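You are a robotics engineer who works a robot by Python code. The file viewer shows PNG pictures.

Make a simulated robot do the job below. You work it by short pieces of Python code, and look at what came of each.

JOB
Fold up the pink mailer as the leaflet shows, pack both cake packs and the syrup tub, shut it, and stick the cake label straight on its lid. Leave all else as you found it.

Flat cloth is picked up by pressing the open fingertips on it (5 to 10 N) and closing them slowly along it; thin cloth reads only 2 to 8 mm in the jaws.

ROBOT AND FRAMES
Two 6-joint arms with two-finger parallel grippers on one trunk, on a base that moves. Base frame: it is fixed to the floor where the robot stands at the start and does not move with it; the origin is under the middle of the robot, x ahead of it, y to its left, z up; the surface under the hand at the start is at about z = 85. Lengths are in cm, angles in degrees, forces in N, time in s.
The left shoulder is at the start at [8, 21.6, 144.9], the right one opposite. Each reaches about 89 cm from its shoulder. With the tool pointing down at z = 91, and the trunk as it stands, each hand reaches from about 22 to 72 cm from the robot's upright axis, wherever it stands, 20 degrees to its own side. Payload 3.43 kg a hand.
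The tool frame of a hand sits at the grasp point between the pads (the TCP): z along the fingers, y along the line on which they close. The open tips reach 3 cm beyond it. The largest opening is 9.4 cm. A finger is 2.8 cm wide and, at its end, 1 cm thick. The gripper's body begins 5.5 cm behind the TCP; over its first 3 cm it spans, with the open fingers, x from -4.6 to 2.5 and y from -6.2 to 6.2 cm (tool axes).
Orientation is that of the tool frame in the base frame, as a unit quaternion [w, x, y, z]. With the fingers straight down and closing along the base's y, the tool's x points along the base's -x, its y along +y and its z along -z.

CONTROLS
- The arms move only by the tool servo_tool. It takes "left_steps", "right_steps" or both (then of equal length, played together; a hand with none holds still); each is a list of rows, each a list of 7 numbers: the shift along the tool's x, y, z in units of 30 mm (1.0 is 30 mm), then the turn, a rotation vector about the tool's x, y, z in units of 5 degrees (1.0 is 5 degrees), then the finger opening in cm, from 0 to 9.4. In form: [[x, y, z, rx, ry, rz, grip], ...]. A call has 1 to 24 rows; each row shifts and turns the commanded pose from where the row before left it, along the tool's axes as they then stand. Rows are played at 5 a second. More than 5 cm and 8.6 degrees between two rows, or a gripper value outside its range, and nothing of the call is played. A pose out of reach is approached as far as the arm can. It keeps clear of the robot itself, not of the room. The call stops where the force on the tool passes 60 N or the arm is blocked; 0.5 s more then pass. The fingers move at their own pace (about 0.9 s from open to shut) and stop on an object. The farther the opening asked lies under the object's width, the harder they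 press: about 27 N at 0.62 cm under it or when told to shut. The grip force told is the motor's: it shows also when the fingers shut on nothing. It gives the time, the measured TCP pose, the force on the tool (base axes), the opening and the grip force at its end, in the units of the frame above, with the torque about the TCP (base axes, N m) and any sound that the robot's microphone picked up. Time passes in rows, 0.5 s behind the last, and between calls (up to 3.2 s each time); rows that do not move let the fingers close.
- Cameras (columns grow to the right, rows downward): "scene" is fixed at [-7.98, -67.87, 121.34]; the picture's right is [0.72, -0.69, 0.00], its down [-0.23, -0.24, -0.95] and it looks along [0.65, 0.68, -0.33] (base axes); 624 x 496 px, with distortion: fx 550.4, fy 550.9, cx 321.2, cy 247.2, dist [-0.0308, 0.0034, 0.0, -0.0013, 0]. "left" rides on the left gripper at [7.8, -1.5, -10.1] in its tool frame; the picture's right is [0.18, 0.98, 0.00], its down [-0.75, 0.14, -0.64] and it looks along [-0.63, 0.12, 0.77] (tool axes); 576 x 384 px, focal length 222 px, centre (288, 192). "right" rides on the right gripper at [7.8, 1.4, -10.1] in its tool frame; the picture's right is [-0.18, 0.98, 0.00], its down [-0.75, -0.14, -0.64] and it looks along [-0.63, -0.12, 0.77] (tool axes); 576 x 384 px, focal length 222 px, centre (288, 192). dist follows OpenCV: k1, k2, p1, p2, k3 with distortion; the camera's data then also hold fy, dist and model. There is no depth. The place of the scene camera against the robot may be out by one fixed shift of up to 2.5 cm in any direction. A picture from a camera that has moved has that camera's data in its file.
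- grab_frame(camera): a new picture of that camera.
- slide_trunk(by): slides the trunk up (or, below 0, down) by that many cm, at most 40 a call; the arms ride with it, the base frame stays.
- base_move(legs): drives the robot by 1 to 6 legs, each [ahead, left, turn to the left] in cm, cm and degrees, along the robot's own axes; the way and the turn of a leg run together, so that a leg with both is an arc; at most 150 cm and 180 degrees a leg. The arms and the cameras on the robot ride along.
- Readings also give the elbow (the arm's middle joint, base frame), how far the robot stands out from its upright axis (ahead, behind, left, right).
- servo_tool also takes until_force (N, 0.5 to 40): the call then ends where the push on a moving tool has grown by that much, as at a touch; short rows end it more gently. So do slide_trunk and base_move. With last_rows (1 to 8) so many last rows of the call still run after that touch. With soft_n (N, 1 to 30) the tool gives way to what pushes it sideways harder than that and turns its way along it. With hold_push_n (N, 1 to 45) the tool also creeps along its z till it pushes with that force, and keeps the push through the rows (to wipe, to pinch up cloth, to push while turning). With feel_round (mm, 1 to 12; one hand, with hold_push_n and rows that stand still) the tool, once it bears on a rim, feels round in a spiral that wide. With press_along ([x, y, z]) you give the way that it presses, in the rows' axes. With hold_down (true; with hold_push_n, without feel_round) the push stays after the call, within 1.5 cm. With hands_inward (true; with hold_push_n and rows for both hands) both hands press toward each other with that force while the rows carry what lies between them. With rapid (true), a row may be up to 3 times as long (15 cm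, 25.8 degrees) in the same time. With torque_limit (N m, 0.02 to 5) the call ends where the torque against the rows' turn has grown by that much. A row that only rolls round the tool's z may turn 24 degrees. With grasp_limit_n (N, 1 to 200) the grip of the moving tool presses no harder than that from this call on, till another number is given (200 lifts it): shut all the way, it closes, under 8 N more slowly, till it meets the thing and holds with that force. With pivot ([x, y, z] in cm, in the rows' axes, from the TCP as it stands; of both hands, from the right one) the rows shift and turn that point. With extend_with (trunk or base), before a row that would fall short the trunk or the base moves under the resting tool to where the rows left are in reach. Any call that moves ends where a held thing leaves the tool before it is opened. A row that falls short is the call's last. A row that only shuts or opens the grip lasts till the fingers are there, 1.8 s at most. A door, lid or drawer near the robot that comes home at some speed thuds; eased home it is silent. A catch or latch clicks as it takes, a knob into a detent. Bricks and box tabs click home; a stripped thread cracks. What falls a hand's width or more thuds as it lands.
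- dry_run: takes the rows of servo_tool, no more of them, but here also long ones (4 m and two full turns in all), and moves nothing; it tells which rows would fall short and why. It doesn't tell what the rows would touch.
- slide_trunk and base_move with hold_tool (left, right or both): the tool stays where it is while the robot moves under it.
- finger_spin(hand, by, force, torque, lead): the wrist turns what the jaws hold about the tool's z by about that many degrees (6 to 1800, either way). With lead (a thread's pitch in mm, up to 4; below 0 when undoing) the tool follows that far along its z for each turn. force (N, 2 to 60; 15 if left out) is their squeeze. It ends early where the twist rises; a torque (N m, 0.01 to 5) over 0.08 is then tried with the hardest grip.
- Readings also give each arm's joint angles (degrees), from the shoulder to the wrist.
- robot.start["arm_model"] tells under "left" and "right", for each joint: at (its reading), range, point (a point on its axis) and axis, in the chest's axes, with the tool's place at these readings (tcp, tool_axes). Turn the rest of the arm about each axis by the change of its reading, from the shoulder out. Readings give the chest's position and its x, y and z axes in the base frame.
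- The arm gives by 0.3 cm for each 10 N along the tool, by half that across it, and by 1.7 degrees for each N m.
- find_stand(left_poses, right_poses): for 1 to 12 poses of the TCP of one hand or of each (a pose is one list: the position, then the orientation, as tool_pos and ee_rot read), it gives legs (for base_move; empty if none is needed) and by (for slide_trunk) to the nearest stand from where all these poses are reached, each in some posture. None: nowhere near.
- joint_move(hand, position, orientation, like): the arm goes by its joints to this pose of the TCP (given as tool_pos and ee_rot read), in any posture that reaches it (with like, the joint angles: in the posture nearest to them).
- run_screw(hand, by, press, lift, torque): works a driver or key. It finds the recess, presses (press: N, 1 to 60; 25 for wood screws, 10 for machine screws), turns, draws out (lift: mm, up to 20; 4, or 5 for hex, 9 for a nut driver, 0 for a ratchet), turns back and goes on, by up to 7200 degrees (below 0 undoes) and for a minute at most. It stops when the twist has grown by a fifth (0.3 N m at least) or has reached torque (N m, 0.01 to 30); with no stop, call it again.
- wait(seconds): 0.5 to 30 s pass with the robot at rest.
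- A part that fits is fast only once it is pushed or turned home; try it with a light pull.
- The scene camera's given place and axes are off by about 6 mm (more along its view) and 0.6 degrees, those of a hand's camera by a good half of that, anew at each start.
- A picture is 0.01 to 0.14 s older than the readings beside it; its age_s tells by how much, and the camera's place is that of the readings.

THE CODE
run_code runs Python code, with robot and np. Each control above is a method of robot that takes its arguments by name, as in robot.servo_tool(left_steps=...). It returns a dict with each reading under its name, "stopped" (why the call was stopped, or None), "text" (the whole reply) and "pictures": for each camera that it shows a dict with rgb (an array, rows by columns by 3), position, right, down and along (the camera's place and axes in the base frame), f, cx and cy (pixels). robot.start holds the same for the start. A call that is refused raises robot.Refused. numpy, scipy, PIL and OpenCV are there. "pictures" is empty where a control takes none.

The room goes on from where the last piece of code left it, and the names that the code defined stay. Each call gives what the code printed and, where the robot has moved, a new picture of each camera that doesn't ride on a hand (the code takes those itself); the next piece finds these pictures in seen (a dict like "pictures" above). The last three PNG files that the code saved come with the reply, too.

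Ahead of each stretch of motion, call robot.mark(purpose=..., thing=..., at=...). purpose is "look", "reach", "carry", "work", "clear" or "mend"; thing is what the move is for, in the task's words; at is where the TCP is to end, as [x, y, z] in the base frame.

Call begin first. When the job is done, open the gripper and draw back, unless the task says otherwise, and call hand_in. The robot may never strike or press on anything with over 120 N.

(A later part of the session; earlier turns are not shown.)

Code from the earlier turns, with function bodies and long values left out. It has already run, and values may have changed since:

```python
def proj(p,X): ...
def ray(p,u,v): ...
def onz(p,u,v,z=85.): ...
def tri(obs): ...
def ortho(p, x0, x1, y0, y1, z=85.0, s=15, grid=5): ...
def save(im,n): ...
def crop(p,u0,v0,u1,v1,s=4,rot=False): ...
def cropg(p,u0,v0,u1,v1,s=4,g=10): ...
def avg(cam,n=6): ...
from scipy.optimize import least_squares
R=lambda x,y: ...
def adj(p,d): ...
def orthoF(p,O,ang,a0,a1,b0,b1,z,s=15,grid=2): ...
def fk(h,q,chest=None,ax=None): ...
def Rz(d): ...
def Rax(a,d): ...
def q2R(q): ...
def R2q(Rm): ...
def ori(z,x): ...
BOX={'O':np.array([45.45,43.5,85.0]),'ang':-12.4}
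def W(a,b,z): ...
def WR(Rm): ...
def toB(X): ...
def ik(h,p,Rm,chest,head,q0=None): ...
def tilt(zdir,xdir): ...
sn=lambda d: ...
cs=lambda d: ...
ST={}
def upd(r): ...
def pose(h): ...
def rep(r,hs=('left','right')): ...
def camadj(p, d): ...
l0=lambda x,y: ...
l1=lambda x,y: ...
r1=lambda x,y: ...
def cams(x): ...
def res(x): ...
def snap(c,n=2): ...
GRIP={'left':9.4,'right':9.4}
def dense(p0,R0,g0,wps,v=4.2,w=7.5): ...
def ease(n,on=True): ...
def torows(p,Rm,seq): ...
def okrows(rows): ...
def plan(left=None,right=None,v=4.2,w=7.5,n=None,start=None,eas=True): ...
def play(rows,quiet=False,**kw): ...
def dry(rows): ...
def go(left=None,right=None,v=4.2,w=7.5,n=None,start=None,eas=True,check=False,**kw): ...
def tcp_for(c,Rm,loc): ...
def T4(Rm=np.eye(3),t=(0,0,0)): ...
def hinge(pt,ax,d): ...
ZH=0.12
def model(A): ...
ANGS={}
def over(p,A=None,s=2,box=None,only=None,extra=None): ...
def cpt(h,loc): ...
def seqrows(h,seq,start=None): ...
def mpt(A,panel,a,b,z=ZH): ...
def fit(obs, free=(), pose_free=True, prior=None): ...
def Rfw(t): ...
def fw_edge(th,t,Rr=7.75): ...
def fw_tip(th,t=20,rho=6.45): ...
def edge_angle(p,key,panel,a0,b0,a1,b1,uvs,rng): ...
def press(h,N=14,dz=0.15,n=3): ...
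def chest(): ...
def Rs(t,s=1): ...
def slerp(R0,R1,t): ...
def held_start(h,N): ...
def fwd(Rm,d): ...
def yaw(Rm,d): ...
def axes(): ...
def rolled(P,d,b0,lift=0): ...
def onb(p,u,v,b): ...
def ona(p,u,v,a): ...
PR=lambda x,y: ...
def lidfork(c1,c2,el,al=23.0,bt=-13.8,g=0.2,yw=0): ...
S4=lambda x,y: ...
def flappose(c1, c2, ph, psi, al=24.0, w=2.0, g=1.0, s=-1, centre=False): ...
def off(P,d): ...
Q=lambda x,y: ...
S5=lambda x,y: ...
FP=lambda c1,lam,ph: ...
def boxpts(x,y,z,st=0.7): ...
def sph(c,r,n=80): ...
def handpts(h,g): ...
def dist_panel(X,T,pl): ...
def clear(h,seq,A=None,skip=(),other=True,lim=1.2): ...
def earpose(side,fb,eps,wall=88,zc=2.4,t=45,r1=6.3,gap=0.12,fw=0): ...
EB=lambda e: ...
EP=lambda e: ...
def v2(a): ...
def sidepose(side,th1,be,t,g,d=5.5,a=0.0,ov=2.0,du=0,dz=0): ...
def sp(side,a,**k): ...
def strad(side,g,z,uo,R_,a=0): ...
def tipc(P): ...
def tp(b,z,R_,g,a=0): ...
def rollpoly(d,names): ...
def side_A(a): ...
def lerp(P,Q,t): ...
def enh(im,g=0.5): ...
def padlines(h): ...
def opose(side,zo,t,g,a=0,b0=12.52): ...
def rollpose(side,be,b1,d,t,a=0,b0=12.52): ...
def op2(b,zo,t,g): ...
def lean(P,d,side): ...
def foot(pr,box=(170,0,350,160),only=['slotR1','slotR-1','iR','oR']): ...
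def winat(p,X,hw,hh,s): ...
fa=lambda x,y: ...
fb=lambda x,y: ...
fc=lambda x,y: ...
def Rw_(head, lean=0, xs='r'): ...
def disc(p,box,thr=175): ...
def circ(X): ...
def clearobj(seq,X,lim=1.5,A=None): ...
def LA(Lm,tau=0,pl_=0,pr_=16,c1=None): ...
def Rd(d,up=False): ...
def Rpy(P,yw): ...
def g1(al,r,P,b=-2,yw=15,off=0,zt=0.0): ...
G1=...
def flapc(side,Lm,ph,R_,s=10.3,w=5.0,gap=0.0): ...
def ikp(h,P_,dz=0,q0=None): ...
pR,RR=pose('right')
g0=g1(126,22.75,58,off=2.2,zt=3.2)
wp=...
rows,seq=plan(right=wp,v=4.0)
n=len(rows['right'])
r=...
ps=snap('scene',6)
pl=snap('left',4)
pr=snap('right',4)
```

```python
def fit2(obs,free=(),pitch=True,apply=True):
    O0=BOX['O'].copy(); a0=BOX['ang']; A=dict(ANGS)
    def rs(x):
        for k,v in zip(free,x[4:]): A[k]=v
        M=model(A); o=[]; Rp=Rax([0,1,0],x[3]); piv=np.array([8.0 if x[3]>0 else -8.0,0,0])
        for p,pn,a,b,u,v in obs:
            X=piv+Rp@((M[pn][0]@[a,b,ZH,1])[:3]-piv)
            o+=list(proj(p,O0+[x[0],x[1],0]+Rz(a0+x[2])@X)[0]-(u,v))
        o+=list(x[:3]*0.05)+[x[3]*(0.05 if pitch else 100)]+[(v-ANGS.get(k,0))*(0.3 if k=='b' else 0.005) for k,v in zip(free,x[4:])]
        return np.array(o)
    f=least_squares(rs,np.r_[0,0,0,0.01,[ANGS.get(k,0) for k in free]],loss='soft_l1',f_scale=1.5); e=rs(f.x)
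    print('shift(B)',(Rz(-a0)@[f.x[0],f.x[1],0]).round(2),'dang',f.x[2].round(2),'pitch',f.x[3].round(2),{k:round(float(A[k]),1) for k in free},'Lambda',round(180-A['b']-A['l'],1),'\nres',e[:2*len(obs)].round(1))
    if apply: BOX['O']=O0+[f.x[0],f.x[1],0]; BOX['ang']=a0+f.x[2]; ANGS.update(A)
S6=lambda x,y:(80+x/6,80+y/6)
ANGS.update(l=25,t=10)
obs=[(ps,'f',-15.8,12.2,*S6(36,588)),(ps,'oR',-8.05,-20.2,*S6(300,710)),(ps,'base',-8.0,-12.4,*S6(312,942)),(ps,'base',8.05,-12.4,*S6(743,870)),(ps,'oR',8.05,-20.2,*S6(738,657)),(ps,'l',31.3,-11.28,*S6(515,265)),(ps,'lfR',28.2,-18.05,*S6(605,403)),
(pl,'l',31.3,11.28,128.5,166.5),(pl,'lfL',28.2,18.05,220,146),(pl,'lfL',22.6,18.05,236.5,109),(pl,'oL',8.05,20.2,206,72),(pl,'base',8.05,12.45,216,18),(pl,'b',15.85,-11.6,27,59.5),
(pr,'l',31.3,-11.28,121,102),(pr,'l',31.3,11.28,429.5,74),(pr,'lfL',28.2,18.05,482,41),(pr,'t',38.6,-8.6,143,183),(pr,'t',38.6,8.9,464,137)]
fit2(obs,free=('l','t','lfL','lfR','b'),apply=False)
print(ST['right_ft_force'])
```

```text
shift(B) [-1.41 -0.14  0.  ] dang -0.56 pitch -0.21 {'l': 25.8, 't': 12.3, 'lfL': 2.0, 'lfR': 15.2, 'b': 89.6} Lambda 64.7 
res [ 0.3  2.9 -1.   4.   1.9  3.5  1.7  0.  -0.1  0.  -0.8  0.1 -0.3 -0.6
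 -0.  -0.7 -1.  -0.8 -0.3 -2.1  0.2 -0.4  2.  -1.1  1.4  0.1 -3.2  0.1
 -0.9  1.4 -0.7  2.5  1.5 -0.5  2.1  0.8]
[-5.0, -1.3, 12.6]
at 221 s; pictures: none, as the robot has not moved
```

```python
def fit2(obs,free=(),pitch=0,apply=True,pose_free=True):
    O0=BOX['O'].copy(); a0=BOX['ang']; A=dict(ANGS)
    def rs(x):
        for k,v in zip(free,x[4:]): A[k]=v
        M=model(A); o=[]; Rp=Rax([0,1,0],x[3]); piv=np.array([8.0 if pitch>=0 else -8.0,0,0])
        for p,pn,a,b,u,v in obs:
            X=piv+Rp@((M[pn][0]@[a,b,ZH,1])[:3]-piv)
            o+=list(proj(p,O0+[x[0],x[1],0]+Rz(a0+x[2])@X)[0]-(u,v))
        o+=list(x[:3]*(0.05 if pose_free else 100))+[x[3]*(0.05 if pitch else 100)]+[(v-ANGS.get(k,0))*(0.7 if k in 'bf' else 0.005) for k,v in zip(free,x[4:])]
        return np.array(o)
    f=least_squares(rs,np.r_[0,0,0,pitch,[ANGS.get(k,0) for k in free]],loss='soft_l1',f_scale=1.5); e=rs(f.x)
    print('shift(B)',(Rz(-a0)@[f.x[0],f.x[1],0]).round(2),'dang',f.x[2].round(2),'pitch',f.x[3].round(2),{k:round(float(A[k]),1) for k in free},'Lambda',round(180-A['b']-A['l'],1),'\nres',e[:2*len(obs)].round(1))
    if apply: BOX['O']=O0+[f.x[0],f.x[1],0]; BOX['ang']=a0+f.x[2]; ANGS.update(A)
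    return f.x
print(Rax([0,1,0],10)@[-1,0,0])
x=fit2(obs,free=('l','t','lfL','lfR','b'),pitch=2,apply=True)
print(toB(pose('right')[0]).round(2),'tip corner',cpt('right',[1.38,0,3]).round(2),'face',cpt('right',[1.5,0,0]).round(2))
```

```text
[-0.98480775  0.          0.17364818]
shift(B) [-1.71 -0.15  0.  ] dang -0.38 pitch 2.59 {'l': 27.3, 't': 12.4, 'lfL': 1.6, 'lfR': 15.7, 'b': 90.5} Lambda 62.2 
res [ 0.2 -0.3 -0.5  0.3  0.5  0.4  0.7  0.5  0.4  0.3 -0.4  0.2 -0.2 -0.4
 -0.1 -1.  -1.1 -0.9 -0.3 -2.4  0.6 -0.5  1.2 -4.   1.6 -0.3 -2.8  0.1
 -1.   1.1 -0.8  2.4  1.7 -0.7  1.4  0.7]
[-1.34 -1.83 29.07] tip corner [ 0.13 -1.4  26.14] face [-2.22 -2.07 27.88]
at 221 s; pictures: none, as the robot has not moved
```

```python
ANGS['b']=89; HG=mpt(ANGS,'b',15.85,0); print(HG)
def g1c(al,r,P,b=-1.5,yw=18):
    R_=Rpy(P,yw); return (tcp_for(W(HG[0]-r*cs(al),b,HG[2]+r*sn(al)),R_,[1.38,0,3]),R_,0)
pR,RR=pose('right'); F=np.array(ST['right_ft_force']); stR=(pR-0.022*F,RR)
sq=[g1c(66,20.05,43,yw=16),g1c(63.5,20.0,48),g1c(59.5,19.9,53),g1c(55,19.8,56),g1c(50,19.7,57),g1c(45.5,19.6,57)]
rows={'right':seqrows('right',sq,start=stR)}; d=dry(rows); print(d['text'])
for s_ in sq: print(toB(s_[0]).round(1),ikp('right',s_))
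```

```text
[8.03874663 0.         8.06878918]
DRY 6 right hand would fall short: row 6 (row 6: the arm would meet the robot's body; short by 0.5 cm and 0.0 degrees; no clear posture reaches the last pose from here; it does with the base 0.0 cm ahead and 10.0 to the left; it does with the tool turned by [6.0, 13.0, 6.0] degrees about the base axes; with extend_with the robot looks for a place from which the rows are in reach)
right hand would fall short: row 6 (row 6: the arm would meet the robot's body; short by 0.5 cm and 0.0 degrees; no clear posture reaches the last pose from here; it does with the base 0.0 cm ahead and 10.0 to the left; it does with the tool turned by [6.0, 13.0, 6.0] degrees about the base axes; with extend_with the robot looks for a place from which the rows are in reach)
[-1.3 -1.8 29.4] (array([ -56,   19,    0,  118,  -35, -100,   32]), np.float64(0.0), array([ 18.,  18., 108.]))
[-1.8 -1.8 29.1] (array([ -55,   20,    0,  118,  -30, -104,   30]), np.float64(0.0), array([ 19.,  18., 108.]))
[-2.7 -1.7 28.4] (array([ -55,   21,    0,  117,  -28, -109,   31]), np.float64(0.0), array([ 19.,  19., 109.]))
[-3.8 -1.7 27.5] (array([ -55,   21,    0,  116,  -26, -111,   32]), np.float64(0.0), array([ 19.,  19., 109.]))
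[-5.1 -1.6 26.4] (array([ -56,   20,    0,  116,  -26, -111,   34]), np.float64(0.0), array([ 19.,  18., 108.]))
[-6.2 -1.6 25.3] (array([ -58,   18,    0,  117,  -26, -110,   35]), np.float64(0.0), array([ 18.,  18., 108.]))
at 221 s; pictures: scene
```

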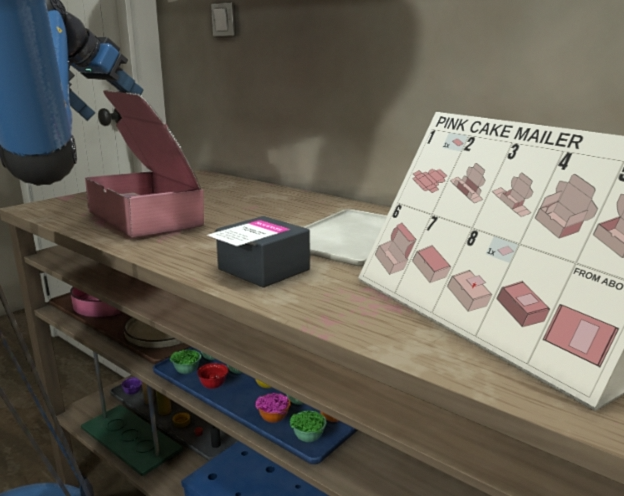

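```python
sq=[g1c(66,20.05,43,yw=17),g1c(63.5,20.0,48,yw=21),g1c(59.5,19.9,53,yw=25),g1c(55,19.8,56,yw=28),g1c(50,19.7,57,yw=30),g1c(46,19.6,57,yw=31),g1c(45,19.6,57,yw=31)]
rows={'right':seqrows('right',sq,start=stR)}; d=dry(rows)
if 'every row' in d['text']:
    r=play(rows)
    ps=snap('scene'); pl=snap('left'); A=LA(47,8,1,16)
    save(over(ps,A,s=4,box=(50,50,310,270)),'s.png'); save(over(pl,A),'l.png'); print(cpt('right',[1.38,0,3]))
```

```text
DRY 7 every row is in reach
t 223.0 stopped: None
  left W [ 44.72  69.54 107.82] B [-2.42 25.02 22.82] z [ 0.648 -0.127 -0.751] x [-0.736  0.153 -0.66 ] F(B) [-0.   0.1  0.3] M [0.01, -0.02, 0.02] w 0.01 g 21.4 q [  39   10    0  120   36 -103  -44]
  right W [ 39.64  43.04 109.79] B [-5.91 -1.73 24.79] z [ 0.465  0.275 -0.841] x [-0.72  -0.435 -0.54 ] F(B) [-0.3 -0.1  4.1] M [0.04, 0.01, -0.01] w 0.01 g 21.1 q [ -55   16    0  119  -19 -107   24]
  > right joints allow a turn about the tool's z of: [140.0, -190.0]
  > stops so far: 1, the hardest at 61 N
[-5.50769915 -1.51057467 21.52000654]
at 223 s; pictures: scene, s.png, l.png
```

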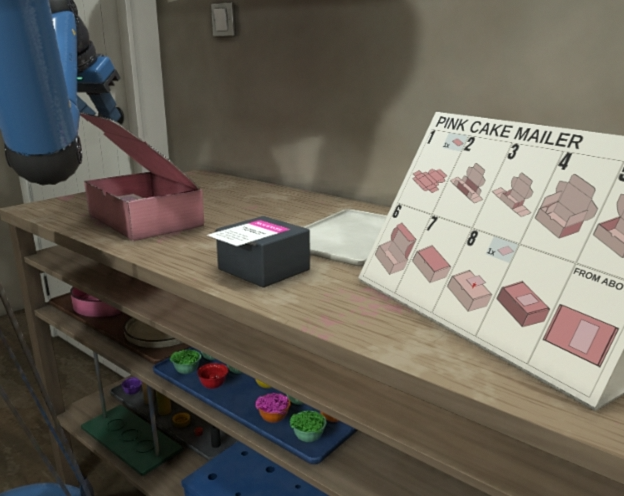

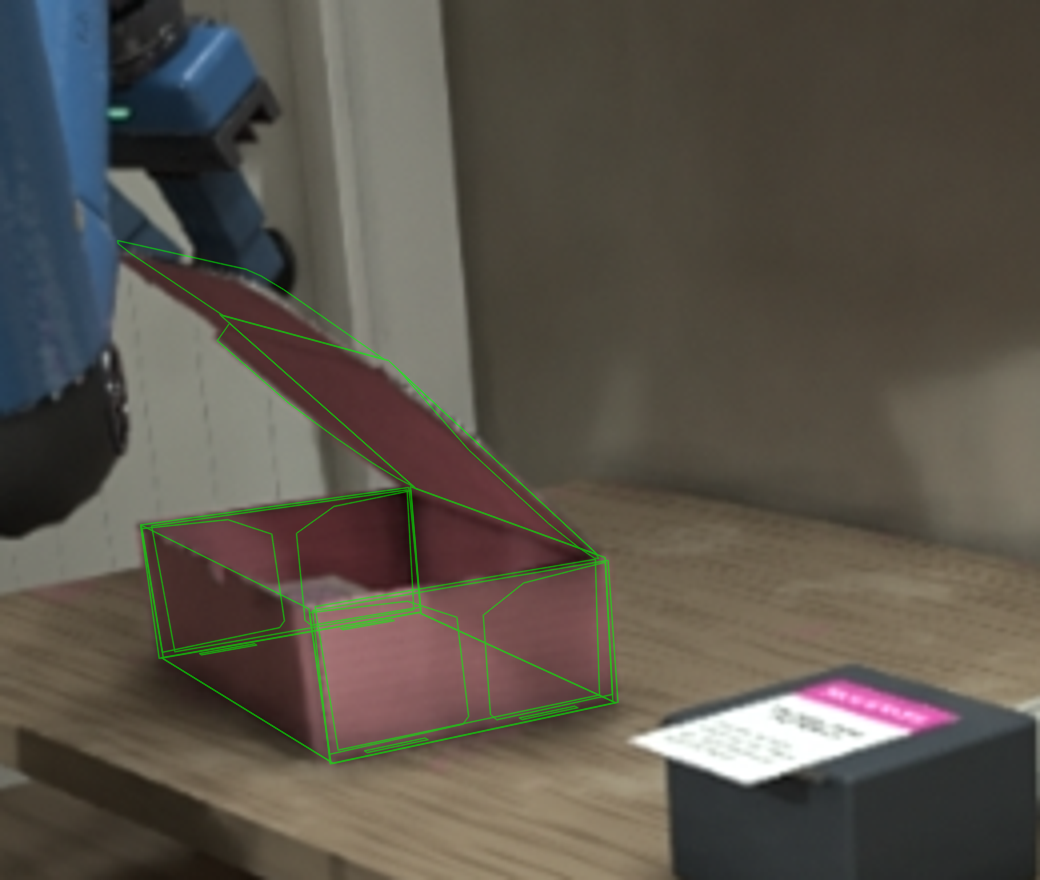

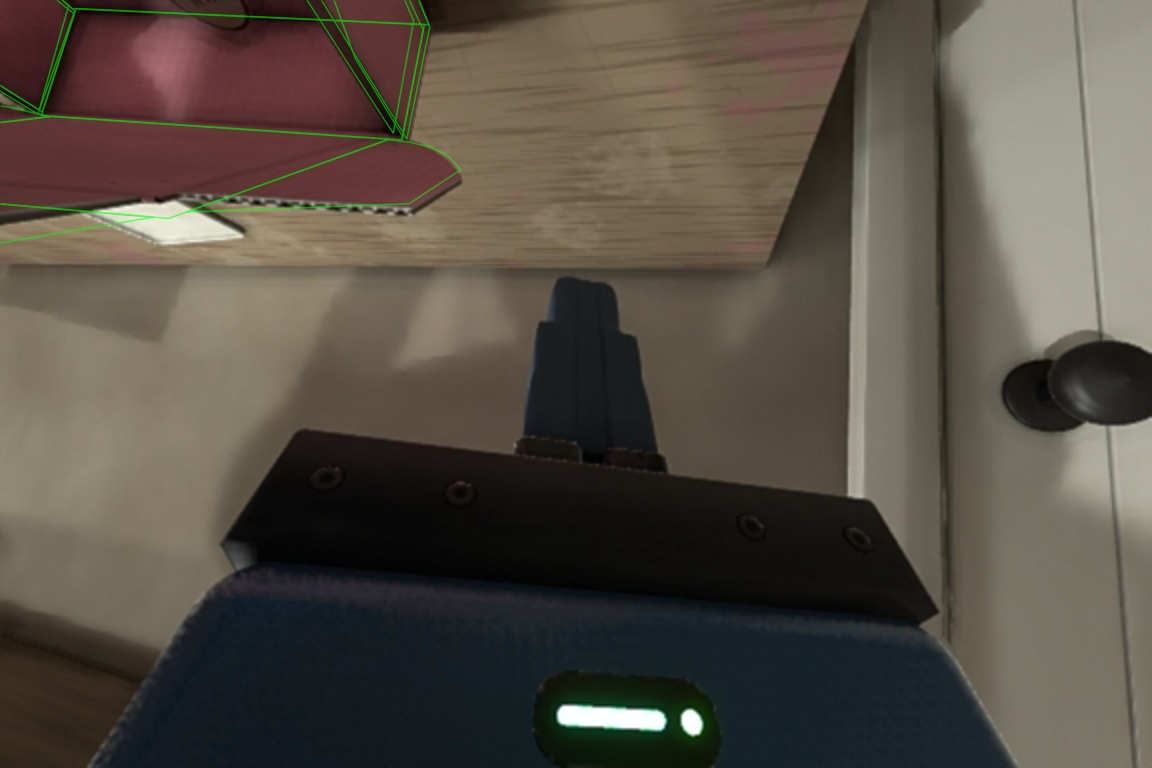

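```python
sq=[g1c(48,19.7,57,yw=30),g1c(55,19.9,58,yw=28),g1c(64,20.1,60,yw=26),g1c(73,20.2,62,yw=24),g1c(81,20.4,62,yw=23),g1c(86,20.7,62,yw=22),g1c(88,21.0,62,yw=22)]
rows={'right':seqrows('right',sq,start=g1c(45,19.6,57,yw=31)[:2])}; d=dry(rows)
if 'every row' in d['text']:
    robot.mark(purpose='clear',thing='pink mailer lid',at=list(sq[-1][0].round(1)))
    r=play(rows)
    ps=snap('scene'); pl=snap('left'); pr=snap('right'); A=LA(78,0,1,16)
    save(over(ps,A,s=4,box=(50,50,310,270)),'s.png'); save(over(pl,A),'l.png'); save(over(pr,A),'r.png')
```

```text
DRY 7 every row is in reach
t 224.9 stopped: None
  left W [ 44.76  69.55 107.79] B [-2.38 25.03 22.79] z [ 0.648 -0.127 -0.751] x [-0.736  0.153 -0.66 ] F(B) [ 0.1 -0.2  0.1] M [0.0, 0.01, -0.03] w 0.01 g 21.2 q [  39   10    0  120   36 -103  -44]
  right W [ 53.03  42.54 116.89] B [ 7.49 -1.44 31.89] z [ 0.431  0.171 -0.886] x [-0.82  -0.335 -0.464] F(B) [-0.3 -0.1  0.5] M [-0.02, 0.02, -0.04] w 0.01 g 21.4 q [ -41   36    0  102  -14 -113   20]
  > right joints allow a turn about the tool's z of: [150.0, -190.0]
  > stops so far: 1, the hardest at 61 N
at 225 s; pictures: scene, s.png, l.png, r.png
```

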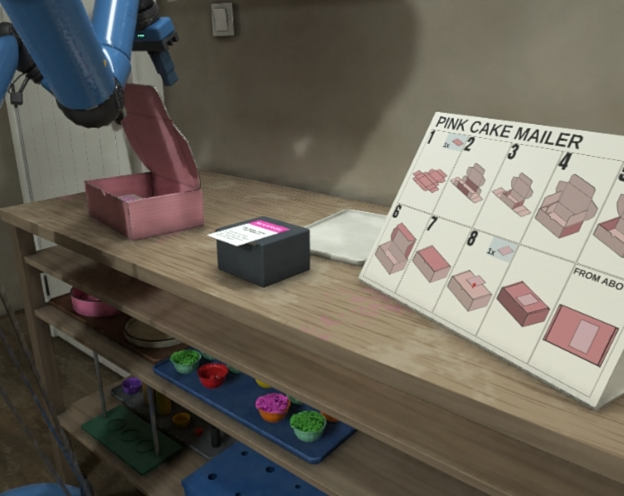

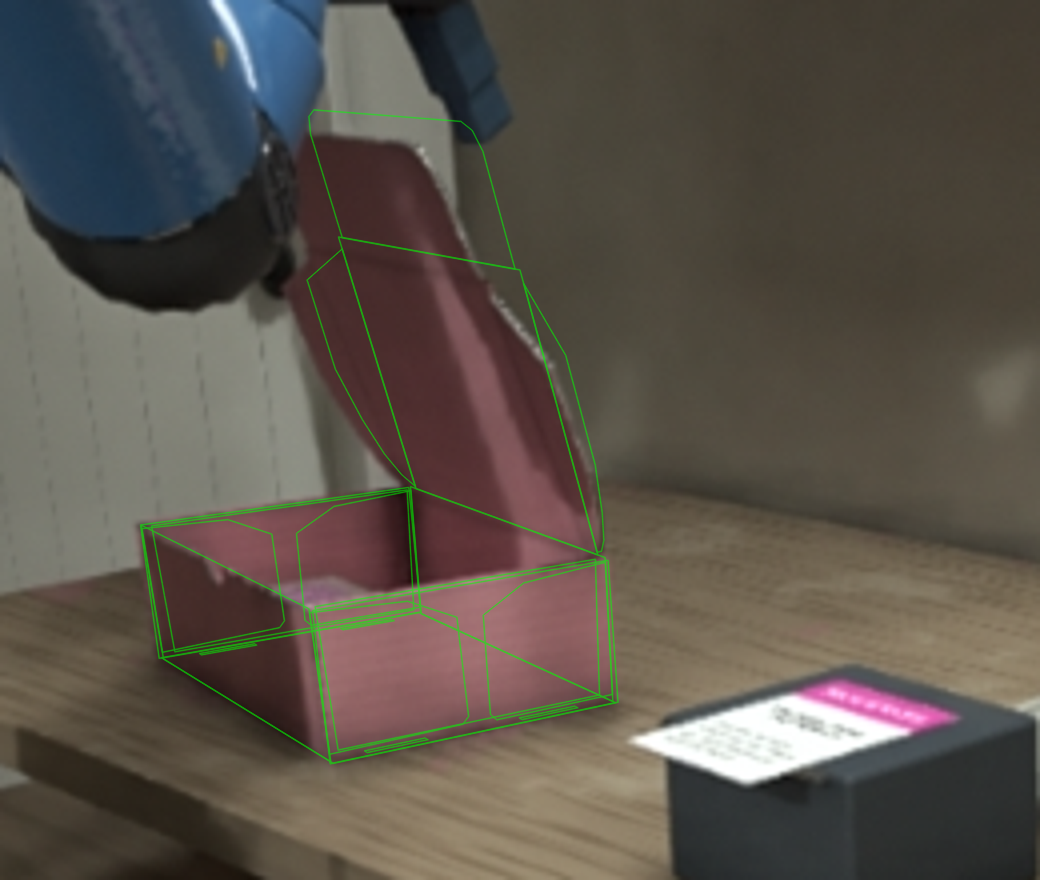

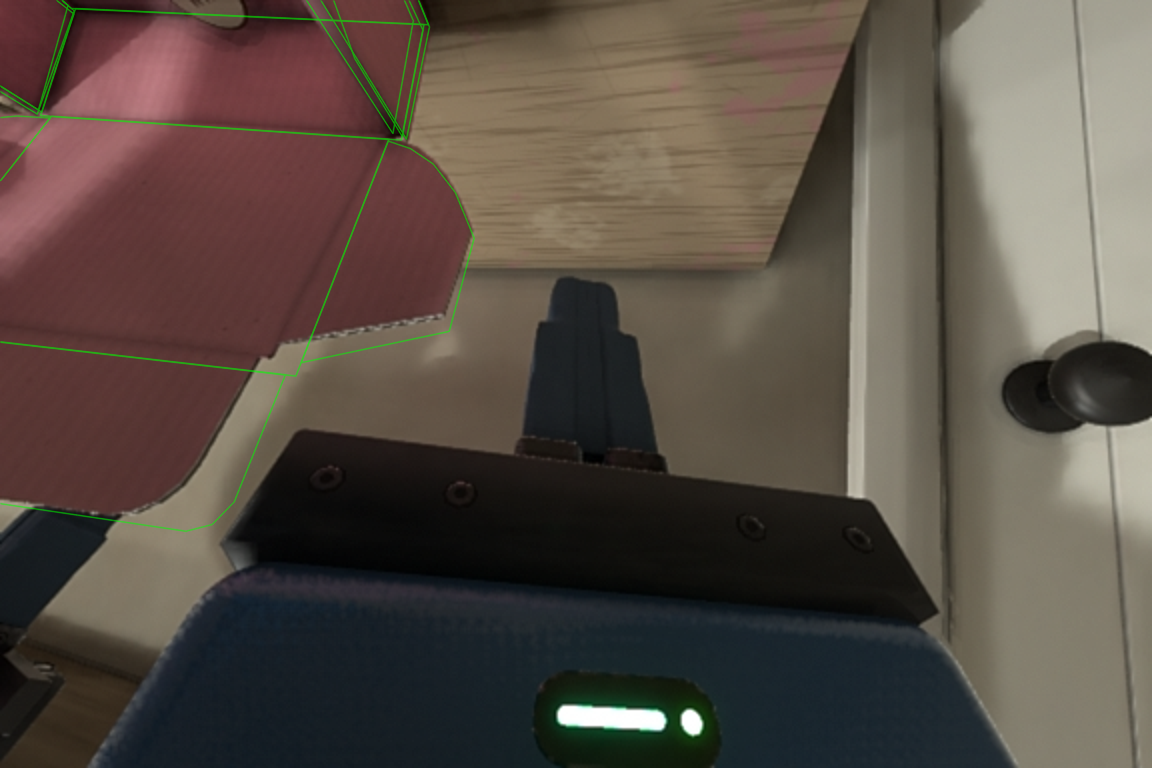

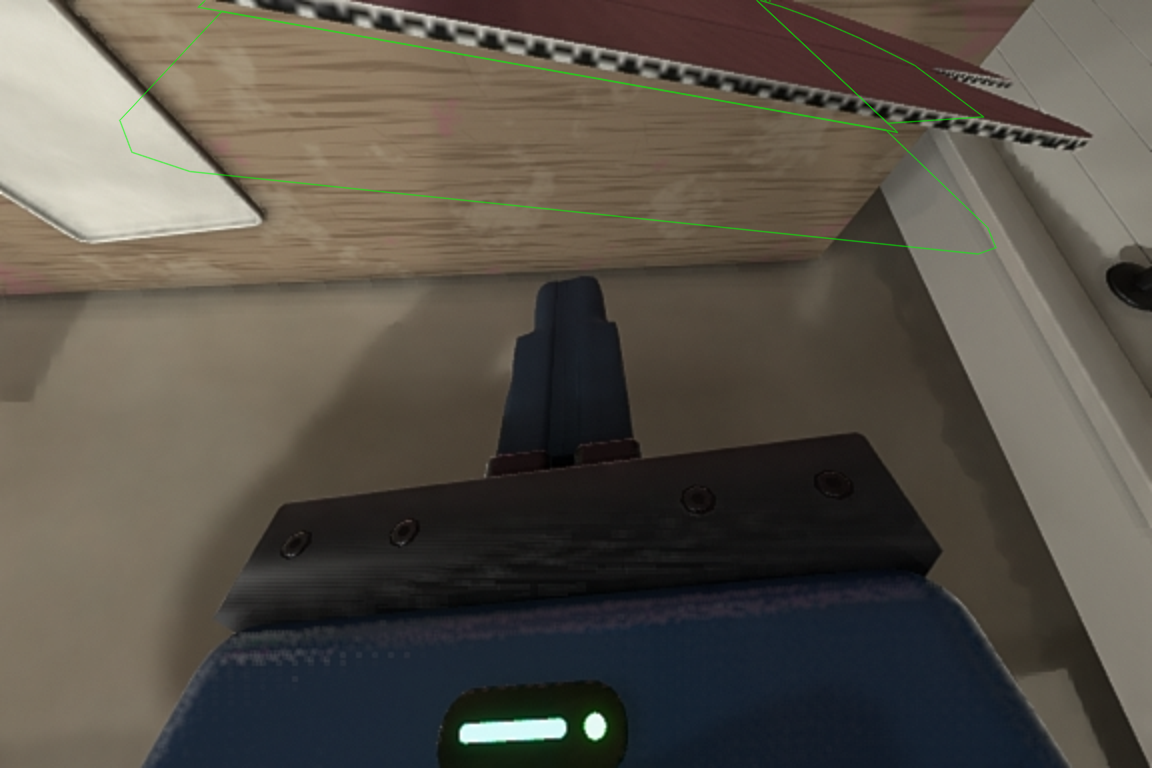

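```python
ps=snap('scene',6); pl=snap('left',4); pr=snap('right',4)
A=LA(70,0.5,1,16)
save(over(ps,A,s=6,box=(80,70,220,245)),'s.png'); save(cropg(pl,0,0,260,270,4),'l.png'); save(over(pl,A,s=4,box=(0,0,260,270)),'l2.png')
```

```text
at 225 s; pictures: s.png, l.png, l2.png
```

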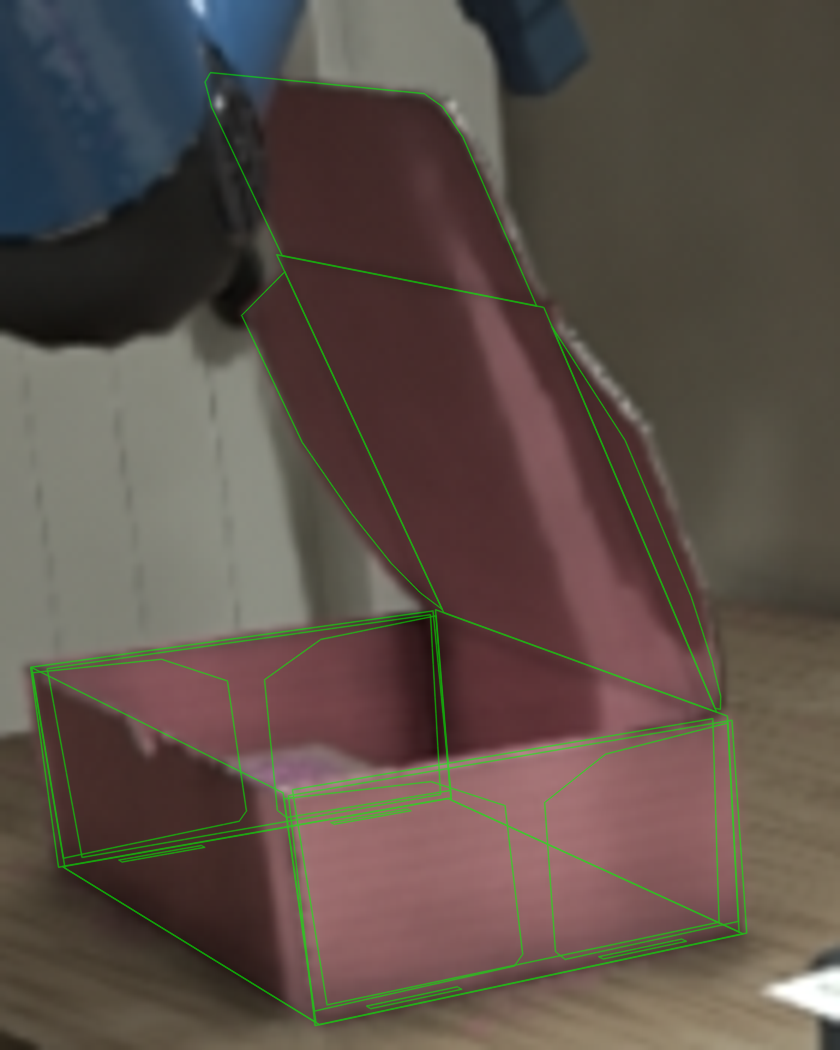

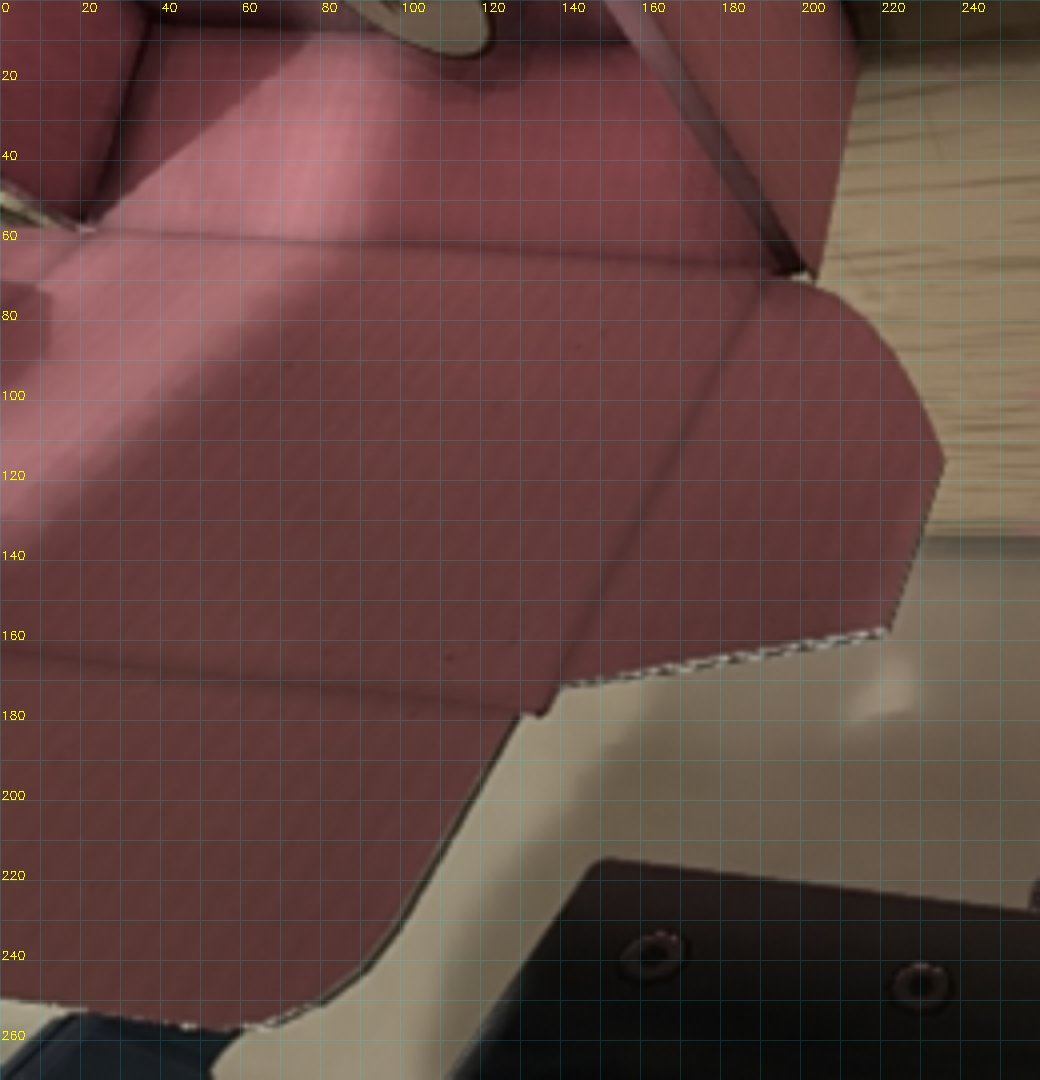

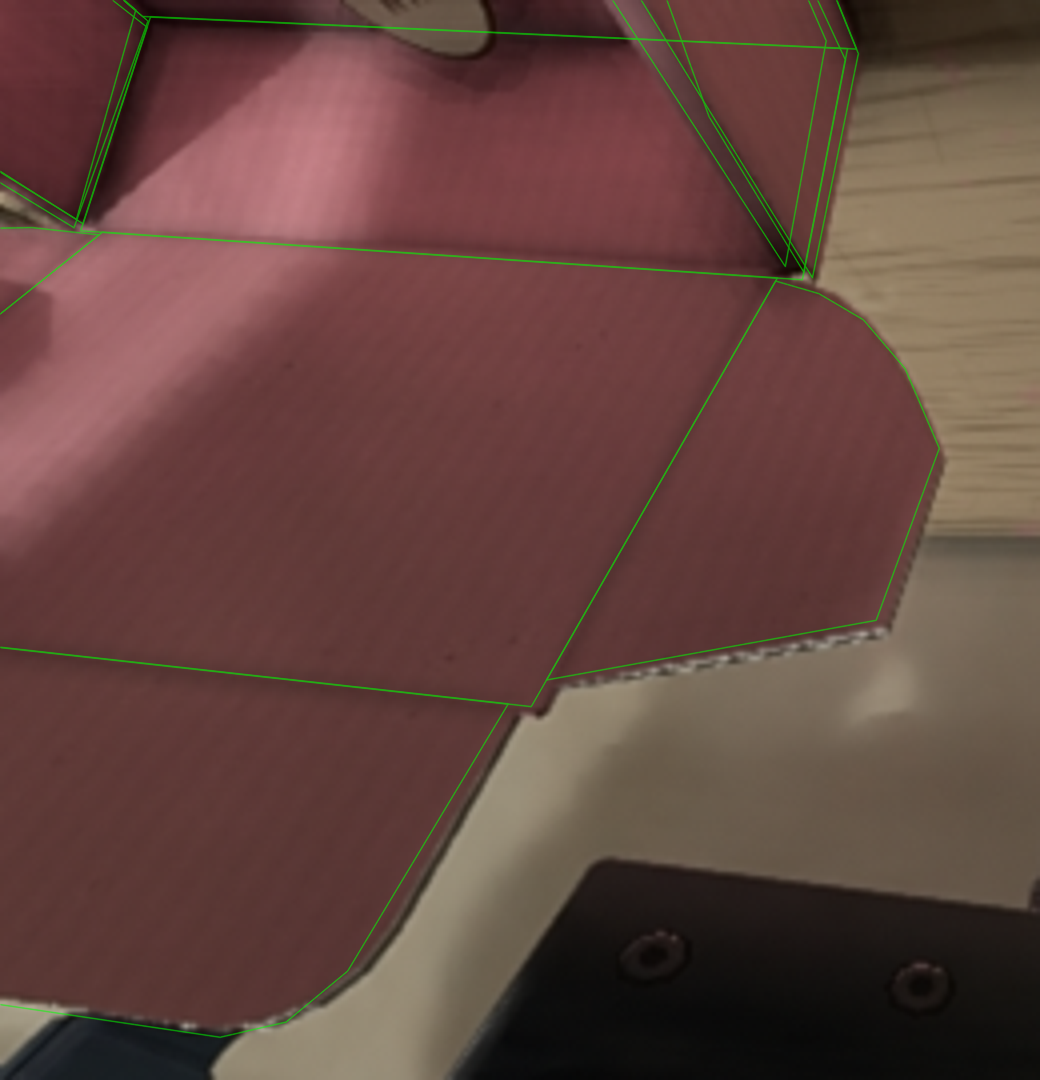

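```python
S6=lambda x,y:(80+x/6,70+y/6)
obs=[(ps,'f',-15.8,12.2,*S6(28,668)),(ps,'base',-8.0,-12.4,*S6(312,1022)),(ps,'base',8.05,-12.4,*S6(745,932)),(ps,'l',31.3,-11.28,*S6(552,305)),(ps,'lfR',28.2,-18.05,*S6(647,430)),
(pl,'l',31.3,11.28,135.5,179),(pl,'lfL',28.2,18.05,222,157.5),(pl,'lfL',22.6,18.05,236,115),(pl,'oL',8.05,20.2,203.5,70),(pl,'base',8.05,12.45,215,16),(pl,'b',15.85,-11.6,23,57),(pl,'t',38.6,8.9,58,257)]
ANGS.update(l=19,t=0); x=fit2(obs,free=('l','t','lfL','lfR'))
def pinch(side,Lm,ph,psi=58,back=0,g=0,tip=(8.6,3.3),dn=0):
    T=model(LA(Lm,0,ph,ph))['lfL' if side>0 else 'lfR'][0]; u=T[:3,0]; wv=side*T[:3,1]
    z=-sn(psi)*u-cs(psi)*wv; xx=-cs(psi)*u+sn(psi)*wv
    pt=(T@[15.85+tip[0],side*(11.28+tip[1]),ZH,1])[:3]-back*z+dn*T[:3,2]
    R_=tilt(z,xx); return (tcp_for(W(*pt),R_,[0,0,3]),R_,g)
def tuckc(Lm,tau,P,yw,w=6.0,b=-2,gap=0):
    # shut fingers, their most forward point on the tuck flap's outer face
    T=model(LA(Lm,tau))['t'][0]; R_=Rpy(P,yw); RB=Rz(-BOX['ang'])@R_; nout=-T[:3,2]
    cs_=np.array([[x,y,3] for x in(-1.38,1.38) for y in(-1,1)]); k=cs_[np.argmin((cs_@RB.T)@nout)]
    pt=(T@[31.3+w,b,0.01-gap,1])[:3]; return (tcp_for(W(*pt),R_,k),R_,0)
def ikq(h,P_,cc,hd_,q0):
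    best=None
    for q in q0:
        r_=ik(h,P_[0],P_[1],cc,hd_,q)
        if best is None or r_[1]<best[1]-1e-3: best=r_
    return best
seqs={h:[pinch(s_,72,0 if s_>0 else 15,back=6),pinch(s_,72,0 if s_>0 else 15)]+[pinch(s_,75,p_) for p_ in (30,50,75,97)]+[pinch(s_,L_,97) for L_ in (60,48,38)]+[pinch(s_,38,94,back=6)] for h,s_ in (('left',1),('right',-1))}
for bx,by,cz in [(-14,42,141),(-18,42,141),(-18,42,135)]:
    print('base',bx,by,cz)
    for h in seqs:
        q=np.array([20,20,0,100,40,-90,-60.]) if h=='left' else np.array([0,20,0,100,-20,-90,60.]); o=[]
        for P_ in seqs[h]:
            q,e,J=ik(h,P_[0],P_[1],np.array([bx,by,cz]),7,q); o.append(str(q[[0,1,3,4,5,6]].round().astype(int).tolist()).replace(' ','')+('X%.1f'%e if e>0.05 else ''))
        print(' ',h,*o)
for h in seqs:
    AA=[LA(72,0,0,15)]*2+[LA(75,0,p_,p_) for p_ in (30,50,75,97)]+[LA(L_,0,97,97) for L_ in (60,48,38,38)]
    clear(h,seqs[h],A=lambda i:AA[i],other=seqs['right' if h=='left' else 'left'],lim=2.0,skip=[('fing','lfL'),('fing','lfR')]); print([toB(p_[0]).round(1).tolist() for p_ in seqs[h]])
```

```text
shift(B) [0.1  0.05 0.  ] dang -0.65 pitch -0.0 {'l': 20.2, 't': 1.3, 'lfL': 0.2, 'lfR': 9.9} Lambda 70.8 
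res [ 1.2 -0.5  0.3  0.4  0.2  0.2 -0.7 -0.1 -0.1 -0.3  0.9 -0.5 -0.9  0.4
 -0.1 -0.   0.1  0.7  0.7 -0.8 -0.3  0.6 -0.3  2.1]
base -14 42 141
  left [4,38,78,37,-104,-97] [0,37,71,35,-96,-99] [-1,25,87,33,-86,-69] [-4,18,97,25,-77,-47] [-12,12,103,8,-69,-15] [-20,13,103,-11,-69,16] [-22,2,104,-18,-46,24] [-22,-3,98,-35,-26,41] [-23,-4,90,-84,-16,91] [-24,-14,99,-83,-15,87]
  right [16,15,112,33,-101,-70] [11,15,103,31,-91,-72] [9,12,107,26,-86,-56] [3,6,113,15,-77,-33] [-7,3,115,-6,-72,1] [-16,6,112,-24,-76,32] [-20,-4,111,-38,-56,46] [-23,-9,104,-60,-43,69] [-25,-10,95,-86,-40,96] [-32,-18,103,-86,-45,94]
base -18 42 141
  left [3,45,65,36,-99,-100] [0,45,56,35,-90,-103] [-1,32,76,33,-82,-71] [-4,24,87,25,-74,-48] [-11,18,94,8,-67,-16] [-19,18,94,-10,-67,16] [-20,8,96,-17,-44,22] [-21,3,91,-33,-25,39] [-21,2,83,-86,-14,93] [-22,-8,94,-79,-13,83]
  right [15,21,104,33,-98,-71] [11,21,94,31,-89,-73] [9,18,99,26,-84,-57] [4,12,106,16,-75,-34] [-6,9,108,-5,-70,0] [-14,11,105,-22,-74,30] [-18,1,104,-36,-54,44] [-20,-3,98,-58,-41,66] [-21,-4,89,-86,-36,95] [-27,-13,98,-85,-40,92]
base -18 42 135
  left [3,48,70,37,-105,-95] [0,47,63,35,-97,-98] [-1,35,83,32,-90,-66] [-4,27,93,24,-83,-44] [-11,22,101,8,-76,-14] [-19,22,100,-10,-76,14] [-20,10,105,-14,-54,19] [-21,4,102,-24,-34,29] [-21,1,95,-50,-18,55] [-22,-9,106,-45,-19,48]
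  right [15,26,108,34,-106,-66] [11,25,100,31,-97,-68] [9,22,105,26,-93,-52] [4,16,112,15,-85,-31] [-6,13,115,-4,-81,-1] [-14,15,111,-22,-84,27] [-18,4,113,-32,-63,37] [-20,-3,109,-49,-47,53] [-21,-5,101,-72,-38,77] [-27,-14,110,-73,-42,76]
CLEAR left {('fing', 'l'): (1.99, 5), ('fing', 'f'): (1.88, 8), ('fing', 'feL'): (1.83, 8), ('fing', 'oL'): (1.49, 8), ('fing', 'iL'): (1.35, 8), ('body', 'f'): (1.74, 8), ('body', 'feL'): (1.88, 8), ('body', 'oL'): (1.83, 8), ('cam', 'table'): (1.9, 8)}
[[3.0, 19.3, 23.5], [4.6, 16.2, 18.7], [2.8, 15.5, 18.2], [1.5, 14.4, 17.9], [0.6, 12.5, 17.6], [0.5, 10.7, 17.6], [-1.7, 10.7, 15.3], [-3.0, 10.7, 13.1], [-3.7, 10.7, 11.1], [-9.7, 10.7, 11.7]]
CLEAR right {('fing', 'l'): (1.99, 5), ('fing', 'f'): (1.88, 8), ('fing', 'feR'): (1.83, 8), ('fing', 'oR'): (1.49, 8), ('fing', 'iR'): (1.35, 8), ('body', 'f'): (1.74, 8), ('body', 'feR'): (1.88, 8), ('body', 'oR'): (1.83, 8), ('cam', 'table'): (1.86, 8)}
[[1.0, -19.1, 22.9], [3.4, -16.0, 18.3], [2.8, -15.5, 18.2], [1.5, -14.4, 17.9], [0.6, -12.5, 17.6], [0.5, -10.7, 17.6], [-1.7, -10.7, 15.3], [-3.0, -10.7, 13.1], [-3.7, -10.7, 11.1], [-9.7, -10.7, 11.7]]
at 225 s; pictures: none, as the robot has not moved
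```

```python
PSI=48; LH=44
def mk(h,s_):
    p0=0 if s_>0 else 12
    return [pinch(s_,71,p0,PSI,back=6.5),pinch(s_,71,p0,PSI)]+[pinch(s_,75,p_,PSI) for p_ in (30,50,75,96)]+[pinch(s_,L_,96,PSI) for L_ in (62,52,LH)]+[pinch(s_,LH,93,PSI,back=7)]
seqs={'left':mk('left',1),'right':mk('right',-1)}
TK=[tuckc(LH,0,62,25,w=6.3),tuckc(LH,28,55,25,w=6.3),tuckc(LH,54,48,25,w=6.3),tuckc(36,80,32,20,w=6.3),tuckc(29,103,14,15,w=6.3)]
HOLD=(tcp_for(W(-3,12.0,8.0),Rpy(60,-55),[1.38,-1,3]),Rpy(60,-55),0)
TOP=(W(-4,-3,11.2),Rpy(80,10),0)
LAB=(np.array([37.5,3,92.4]),Rz(1)@ori([cs(10),0,-sn(10)],[0,-1,0]),0)
for bx,by,cz in [(-17,42,135),(-17,36,135),(-21,40,131),(-21,40,137)]:
    print('base',bx,by,cz)
    for h in seqs:
        q=np.array([20,20,0,100,40,-90,-60.]) if h=='left' else np.array([0,20,0,100,20,-90,-60.]); o=[]
        for P_ in seqs[h]+([HOLD] if h=='left' else TK+[TOP,LAB]):
            q,e,J=ik(h,P_[0],P_[1],np.array([bx,by,cz]),7,q); o.append(str(q[[0,1,3,4,5,6]].round().astype(int).tolist()).replace(' ','')+('X%.1f'%e if e>0.05 else ''))
        print(' ',h,*o)
for h in seqs:
    AA=[LA(71,0,0,12)]*2+[LA(75,0,p_,p_) for p_ in (30,50,75,96)]+[LA(L_,0,96,96) for L_ in (62,52,LH,LH)]
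    clear(h,seqs[h],A=lambda i:AA[i],other=seqs['right' if h=='left' else 'left'],lim=2.0,skip=[('fing','lfL'),('fing','lfR')])
for t_ in (45,50,55,60): clear('left',[seqs['left'][8]],A=LA(LH,t_,96,96),other=False,lim=1.3,skip=[('fing','lfL')])
for P_,t_ in zip(TK[:3],(0,28,54)): clear('right',[P_],A=LA(LH,t_,96,92),other=[seqs['left'][8]],lim=3.5)
```

```text
base -17 42 135
  left [7,47,66,47,-105,-99] [3,46,60,46,-97,-102] [2,31,84,43,-86,-70] [-2,22,96,34,-75,-49] [-10,15,105,12,-64,-17] [-20,15,105,-13,-64,15] [-21,6,105,-19,-43,22] [-21,1,101,-33,-26,37] [-22,0,95,-66,-16,70] [-23,-11,106,-64,-15,65] [-5,28,86,26,-97,-54]
  right [21,23,107,47,-103,-73] [15,23,99,43,-94,-75] [13,17,107,37,-86,-57] [6,9,115,23,-74,-35] [-6,5,118,-4,-67,0] [-16,8,114,-28,-72,30] [-19,0,112,-41,-54,44] [-21,-5,107,-59,-43,62] [-22,-6,101,-80,-38,84] [-29,-16,110,-82,-43,84] [-18,25,122,-2,-115,3]X1.8 [-20,18,128,-4,-110,4] [-24,10,129,-7,-97,7] [-28,-5,125,-18,-65,18] [-32,-10,112,-48,-38,48] [-17,26,93,-3,-110,17] [46,-8,100,72,-41,-165]
base -17 36 135
  left [13,51,59,48,-107,-105] [8,49,55,46,-99,-107] [9,33,80,46,-89,-75] [6,23,94,39,-78,-55] [-2,15,105,19,-66,-24] [-12,13,107,-5,-63,7] [-12,4,107,-7,-42,10] [-12,0,103,-12,-23,16] [-12,-2,97,-36,-8,40] [-11,-13,108,-13,-7,15] [2,29,84,28,-99,-60]
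  right [13,22,109,43,-99,-68] [8,22,100,39,-90,-70] [5,17,107,32,-82,-51] [-3,10,114,16,-72,-28] [-15,8,115,-13,-67,8] [-24,12,109,-34,-74,37] [-28,4,107,-48,-59,51] [-30,0,102,-65,-50,68] [-31,-1,96,-83,-46,86] [-39,-10,105,-83,-52,84] [-26,29,116,-6,-115,8]X1.0 [-28,21,121,-8,-108,9] [-32,14,122,-12,-96,12] [-37,1,119,-25,-67,26] [-40,-4,106,-55,-44,56] [-23,30,86,-4,-107,23] [36,-13,105,68,-32,-161]
base -21 40 131
  left [8,59,50,47,-103,-103] [4,57,45,45,-95,-105] [4,40,75,44,-87,-71] [0,30,90,35,-78,-49] [-8,23,100,14,-68,-18] [-16,22,101,-9,-67,11] [-17,13,103,-13,-47,15] [-17,8,100,-20,-30,23] [-17,5,95,-39,-16,42] [-17,-6,108,-30,-17,32] [-3,36,78,27,-99,-55]
  right [17,31,101,45,-103,-69] [12,31,93,42,-94,-72] [10,25,102,35,-87,-53] [4,18,110,20,-78,-31] [-7,14,114,-6,-72,1] [-17,17,109,-28,-76,28] [-19,8,109,-39,-58,39] [-21,3,106,-54,-46,54] [-22,1,101,-72,-39,73] [-28,-9,111,-73,-43,72] [-19,34,113,-3,-115,3]X2.2 [-20,28,120,-4,-113,3] [-23,20,123,-6,-101,6] [-27,5,122,-16,-71,15] [-30,-3,112,-40,-42,39] [-17,35,85,-3,-111,17] [38,-5,104,60,-37,-150]
base -21 40 137
  left [8,56,44,46,-97,-109] [4,57,34,45,-88,-113] [4,37,69,44,-81,-77] [0,27,84,36,-70,-55] [-8,20,94,15,-59,-21] [-16,19,95,-10,-58,13] [-17,11,95,-16,-37,19] [-17,7,91,-30,-20,34] [-17,6,84,-79,-10,83] [-17,-6,97,-67,-9,69] [-3,34,72,-154,91,121]
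  right [17,26,97,44,-97,-75] [12,27,88,42,-87,-78] [10,21,96,35,-80,-58] [4,14,105,21,-68,-35] [-7,10,107,-6,-61,2] [-17,13,103,-29,-67,33] [-19,6,102,-44,-50,48] [-21,2,96,-63,-40,68] [-22,1,90,-85,-37,90] [-28,-9,100,-85,-41,88] [-19,30,111,-2,-113,3] [-20,21,118,-4,-103,4] [-23,13,119,-6,-91,7] [-27,1,116,-18,-61,19] [-30,-4,102,-50,-34,51] [-17,32,80,-3,-102,17] [38,-4,93,74,-33,-168]
CLEAR left {('body', 'f'): (1.62, 8), ('body', 'feL'): (1.79, 8), ('body', 'oL'): (1.68, 8), ('body', 'iL'): (1.96, 8), ('cam', 'table'): (1.68, 8)}
CLEAR right {('body', 'f'): (1.62, 8), ('body', 'feR'): (1.79, 8), ('body', 'oR'): (1.68, 8), ('body', 'iR'): (1.96, 8), ('cam', 'table'): (1.69, 8)}
CLEAR left {}
CLEAR left {('body', 't'): (1.27, 0)}
CLEAR left {('body', 't'): (0.65, 0)}
CLEAR left {('body', 't'): (0.02, 0)}
CLEAR right {('fing', 't'): (0.11, 0)}
CLEAR right {('fing', 't'): (0.11, 0)}
CLEAR right {('fing', 't'): (0.11, 0)}
at 225 s; pictures: none, as the robot has not moved
```

```python
bx,by,bh=ST['robot x, y, heading']; dl=Rz(-bh)@[-18-bx,41.5-by,0]; print(dl)
robot.mark(purpose='reach',thing='pink mailer lid side flaps',at=list(seqs['right'][1][0].round(1)))
r=upd(robot.base_move(legs=[[round(dl[0],1),round(dl[1],1),0]],hold_tool='both')); rep(r); print(r['robot x, y, heading'],chest())
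```

```text
[-16.94773445  19.03069355   0.        ]
t 230.8 stopped: None
  left W [ 44.67  69.84 107.9 ] B [-2.87 25.23 22.9 ] z [ 0.649 -0.12  -0.751] x [-0.737  0.144 -0.66 ] F(B) [ 0.2 -0.3  0.4] M [0.02, 0.0, 0.02] w 0.01 g 21.2 q [  5  22   0 102  17 -86 -22]
  right W [ 52.97  42.78 116.8 ] B [ 7.33 -1.17 31.8 ] z [ 0.43   0.174 -0.886] x [-0.817 -0.343 -0.464] F(B) [-0.5 -0.4  0.2] M [0.02, 0.03, 0.0] w 0.01 g 21.0 q [ -13   44    0   85   -1 -102    1]
  > stops so far: 1, the hardest at 61 N
[-17.88, 42.09, 6.9] (array([-18.2 ,  41.64, 140.89]), np.float64(6.909675803255896))
at 231 s; pictures: scene
```

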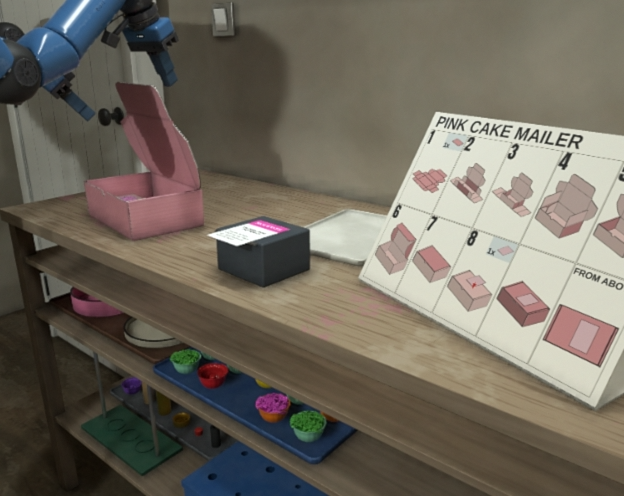

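```python
c,hd=chest(); ANGS['lfR']=12; A0=LA(71,1,0,12)
PL0=pinch(1,71,0,PSI,back=6.5,g=3.4); PR0=pinch(-1,71,12,PSI,back=6.5,g=3.4)
up=np.array([0,0,5.5]); pR,RR=pose('right'); pL,RL=pose('left')
Rw=[(W(6.5,-9,33.5),slerp(RR,PR0[1],0.3),1.5),(W(4.5,-17.5,32),slerp(RR,PR0[1],0.7),3.4),(PR0[0]+up,PR0[1],3.4)]
Lw=[(W(0.5,23.5,26.5),slerp(RL,PL0[1],0.55),2),(PL0[0]+up,PL0[1],3.4)]
rows,seq=plan(Lw,Rw)
for h in rows:
    for x_ in rows[h]: x_[6]=3.4
    clear(h,seq[h],A=A0,other=False,lim=2.0)
d=dry(rows)
if 'every row' in d['text']:
    r=play(rows,quiet=True); r=upd(robot.slide_trunk(by=-5.5)); rep(r); c,hd=chest()
    pl=snap('left',4); pr=snap('right',4); save(over(pl,A0),'l.png'); save(over(pr,A0),'r.png')
```

```text
CLEAR left {}
CLEAR right {}
DRY 12 every row is in reach
t 234.8 stopped: None
  left W [ 50.12  65.09 107.94] B [ 2.9  20.88 22.94] z [ 0.244 -0.67  -0.701] x [ 0.219  0.742 -0.633] F(B) [-0.5  1.1  0.3] M [0.0, 0.0, 0.0] w 3.39 g 0.1 q [   8   49    0   61   47 -103 -101]
  right W [ 45.35  23.66 107.36] B [  1.08 -20.78  22.36] z [ 0.379  0.654 -0.655] x [ 0.071 -0.726 -0.684] F(B) [-0.5 -0.   0.2] M [0.01, -0.02, 0.03] w 3.39 g 0.1 q [  20   24    0  104   46 -101  -73]
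  > stops so far: 1, the hardest at 61 N
at 235 s; pictures: scene, l.png, r.png
```

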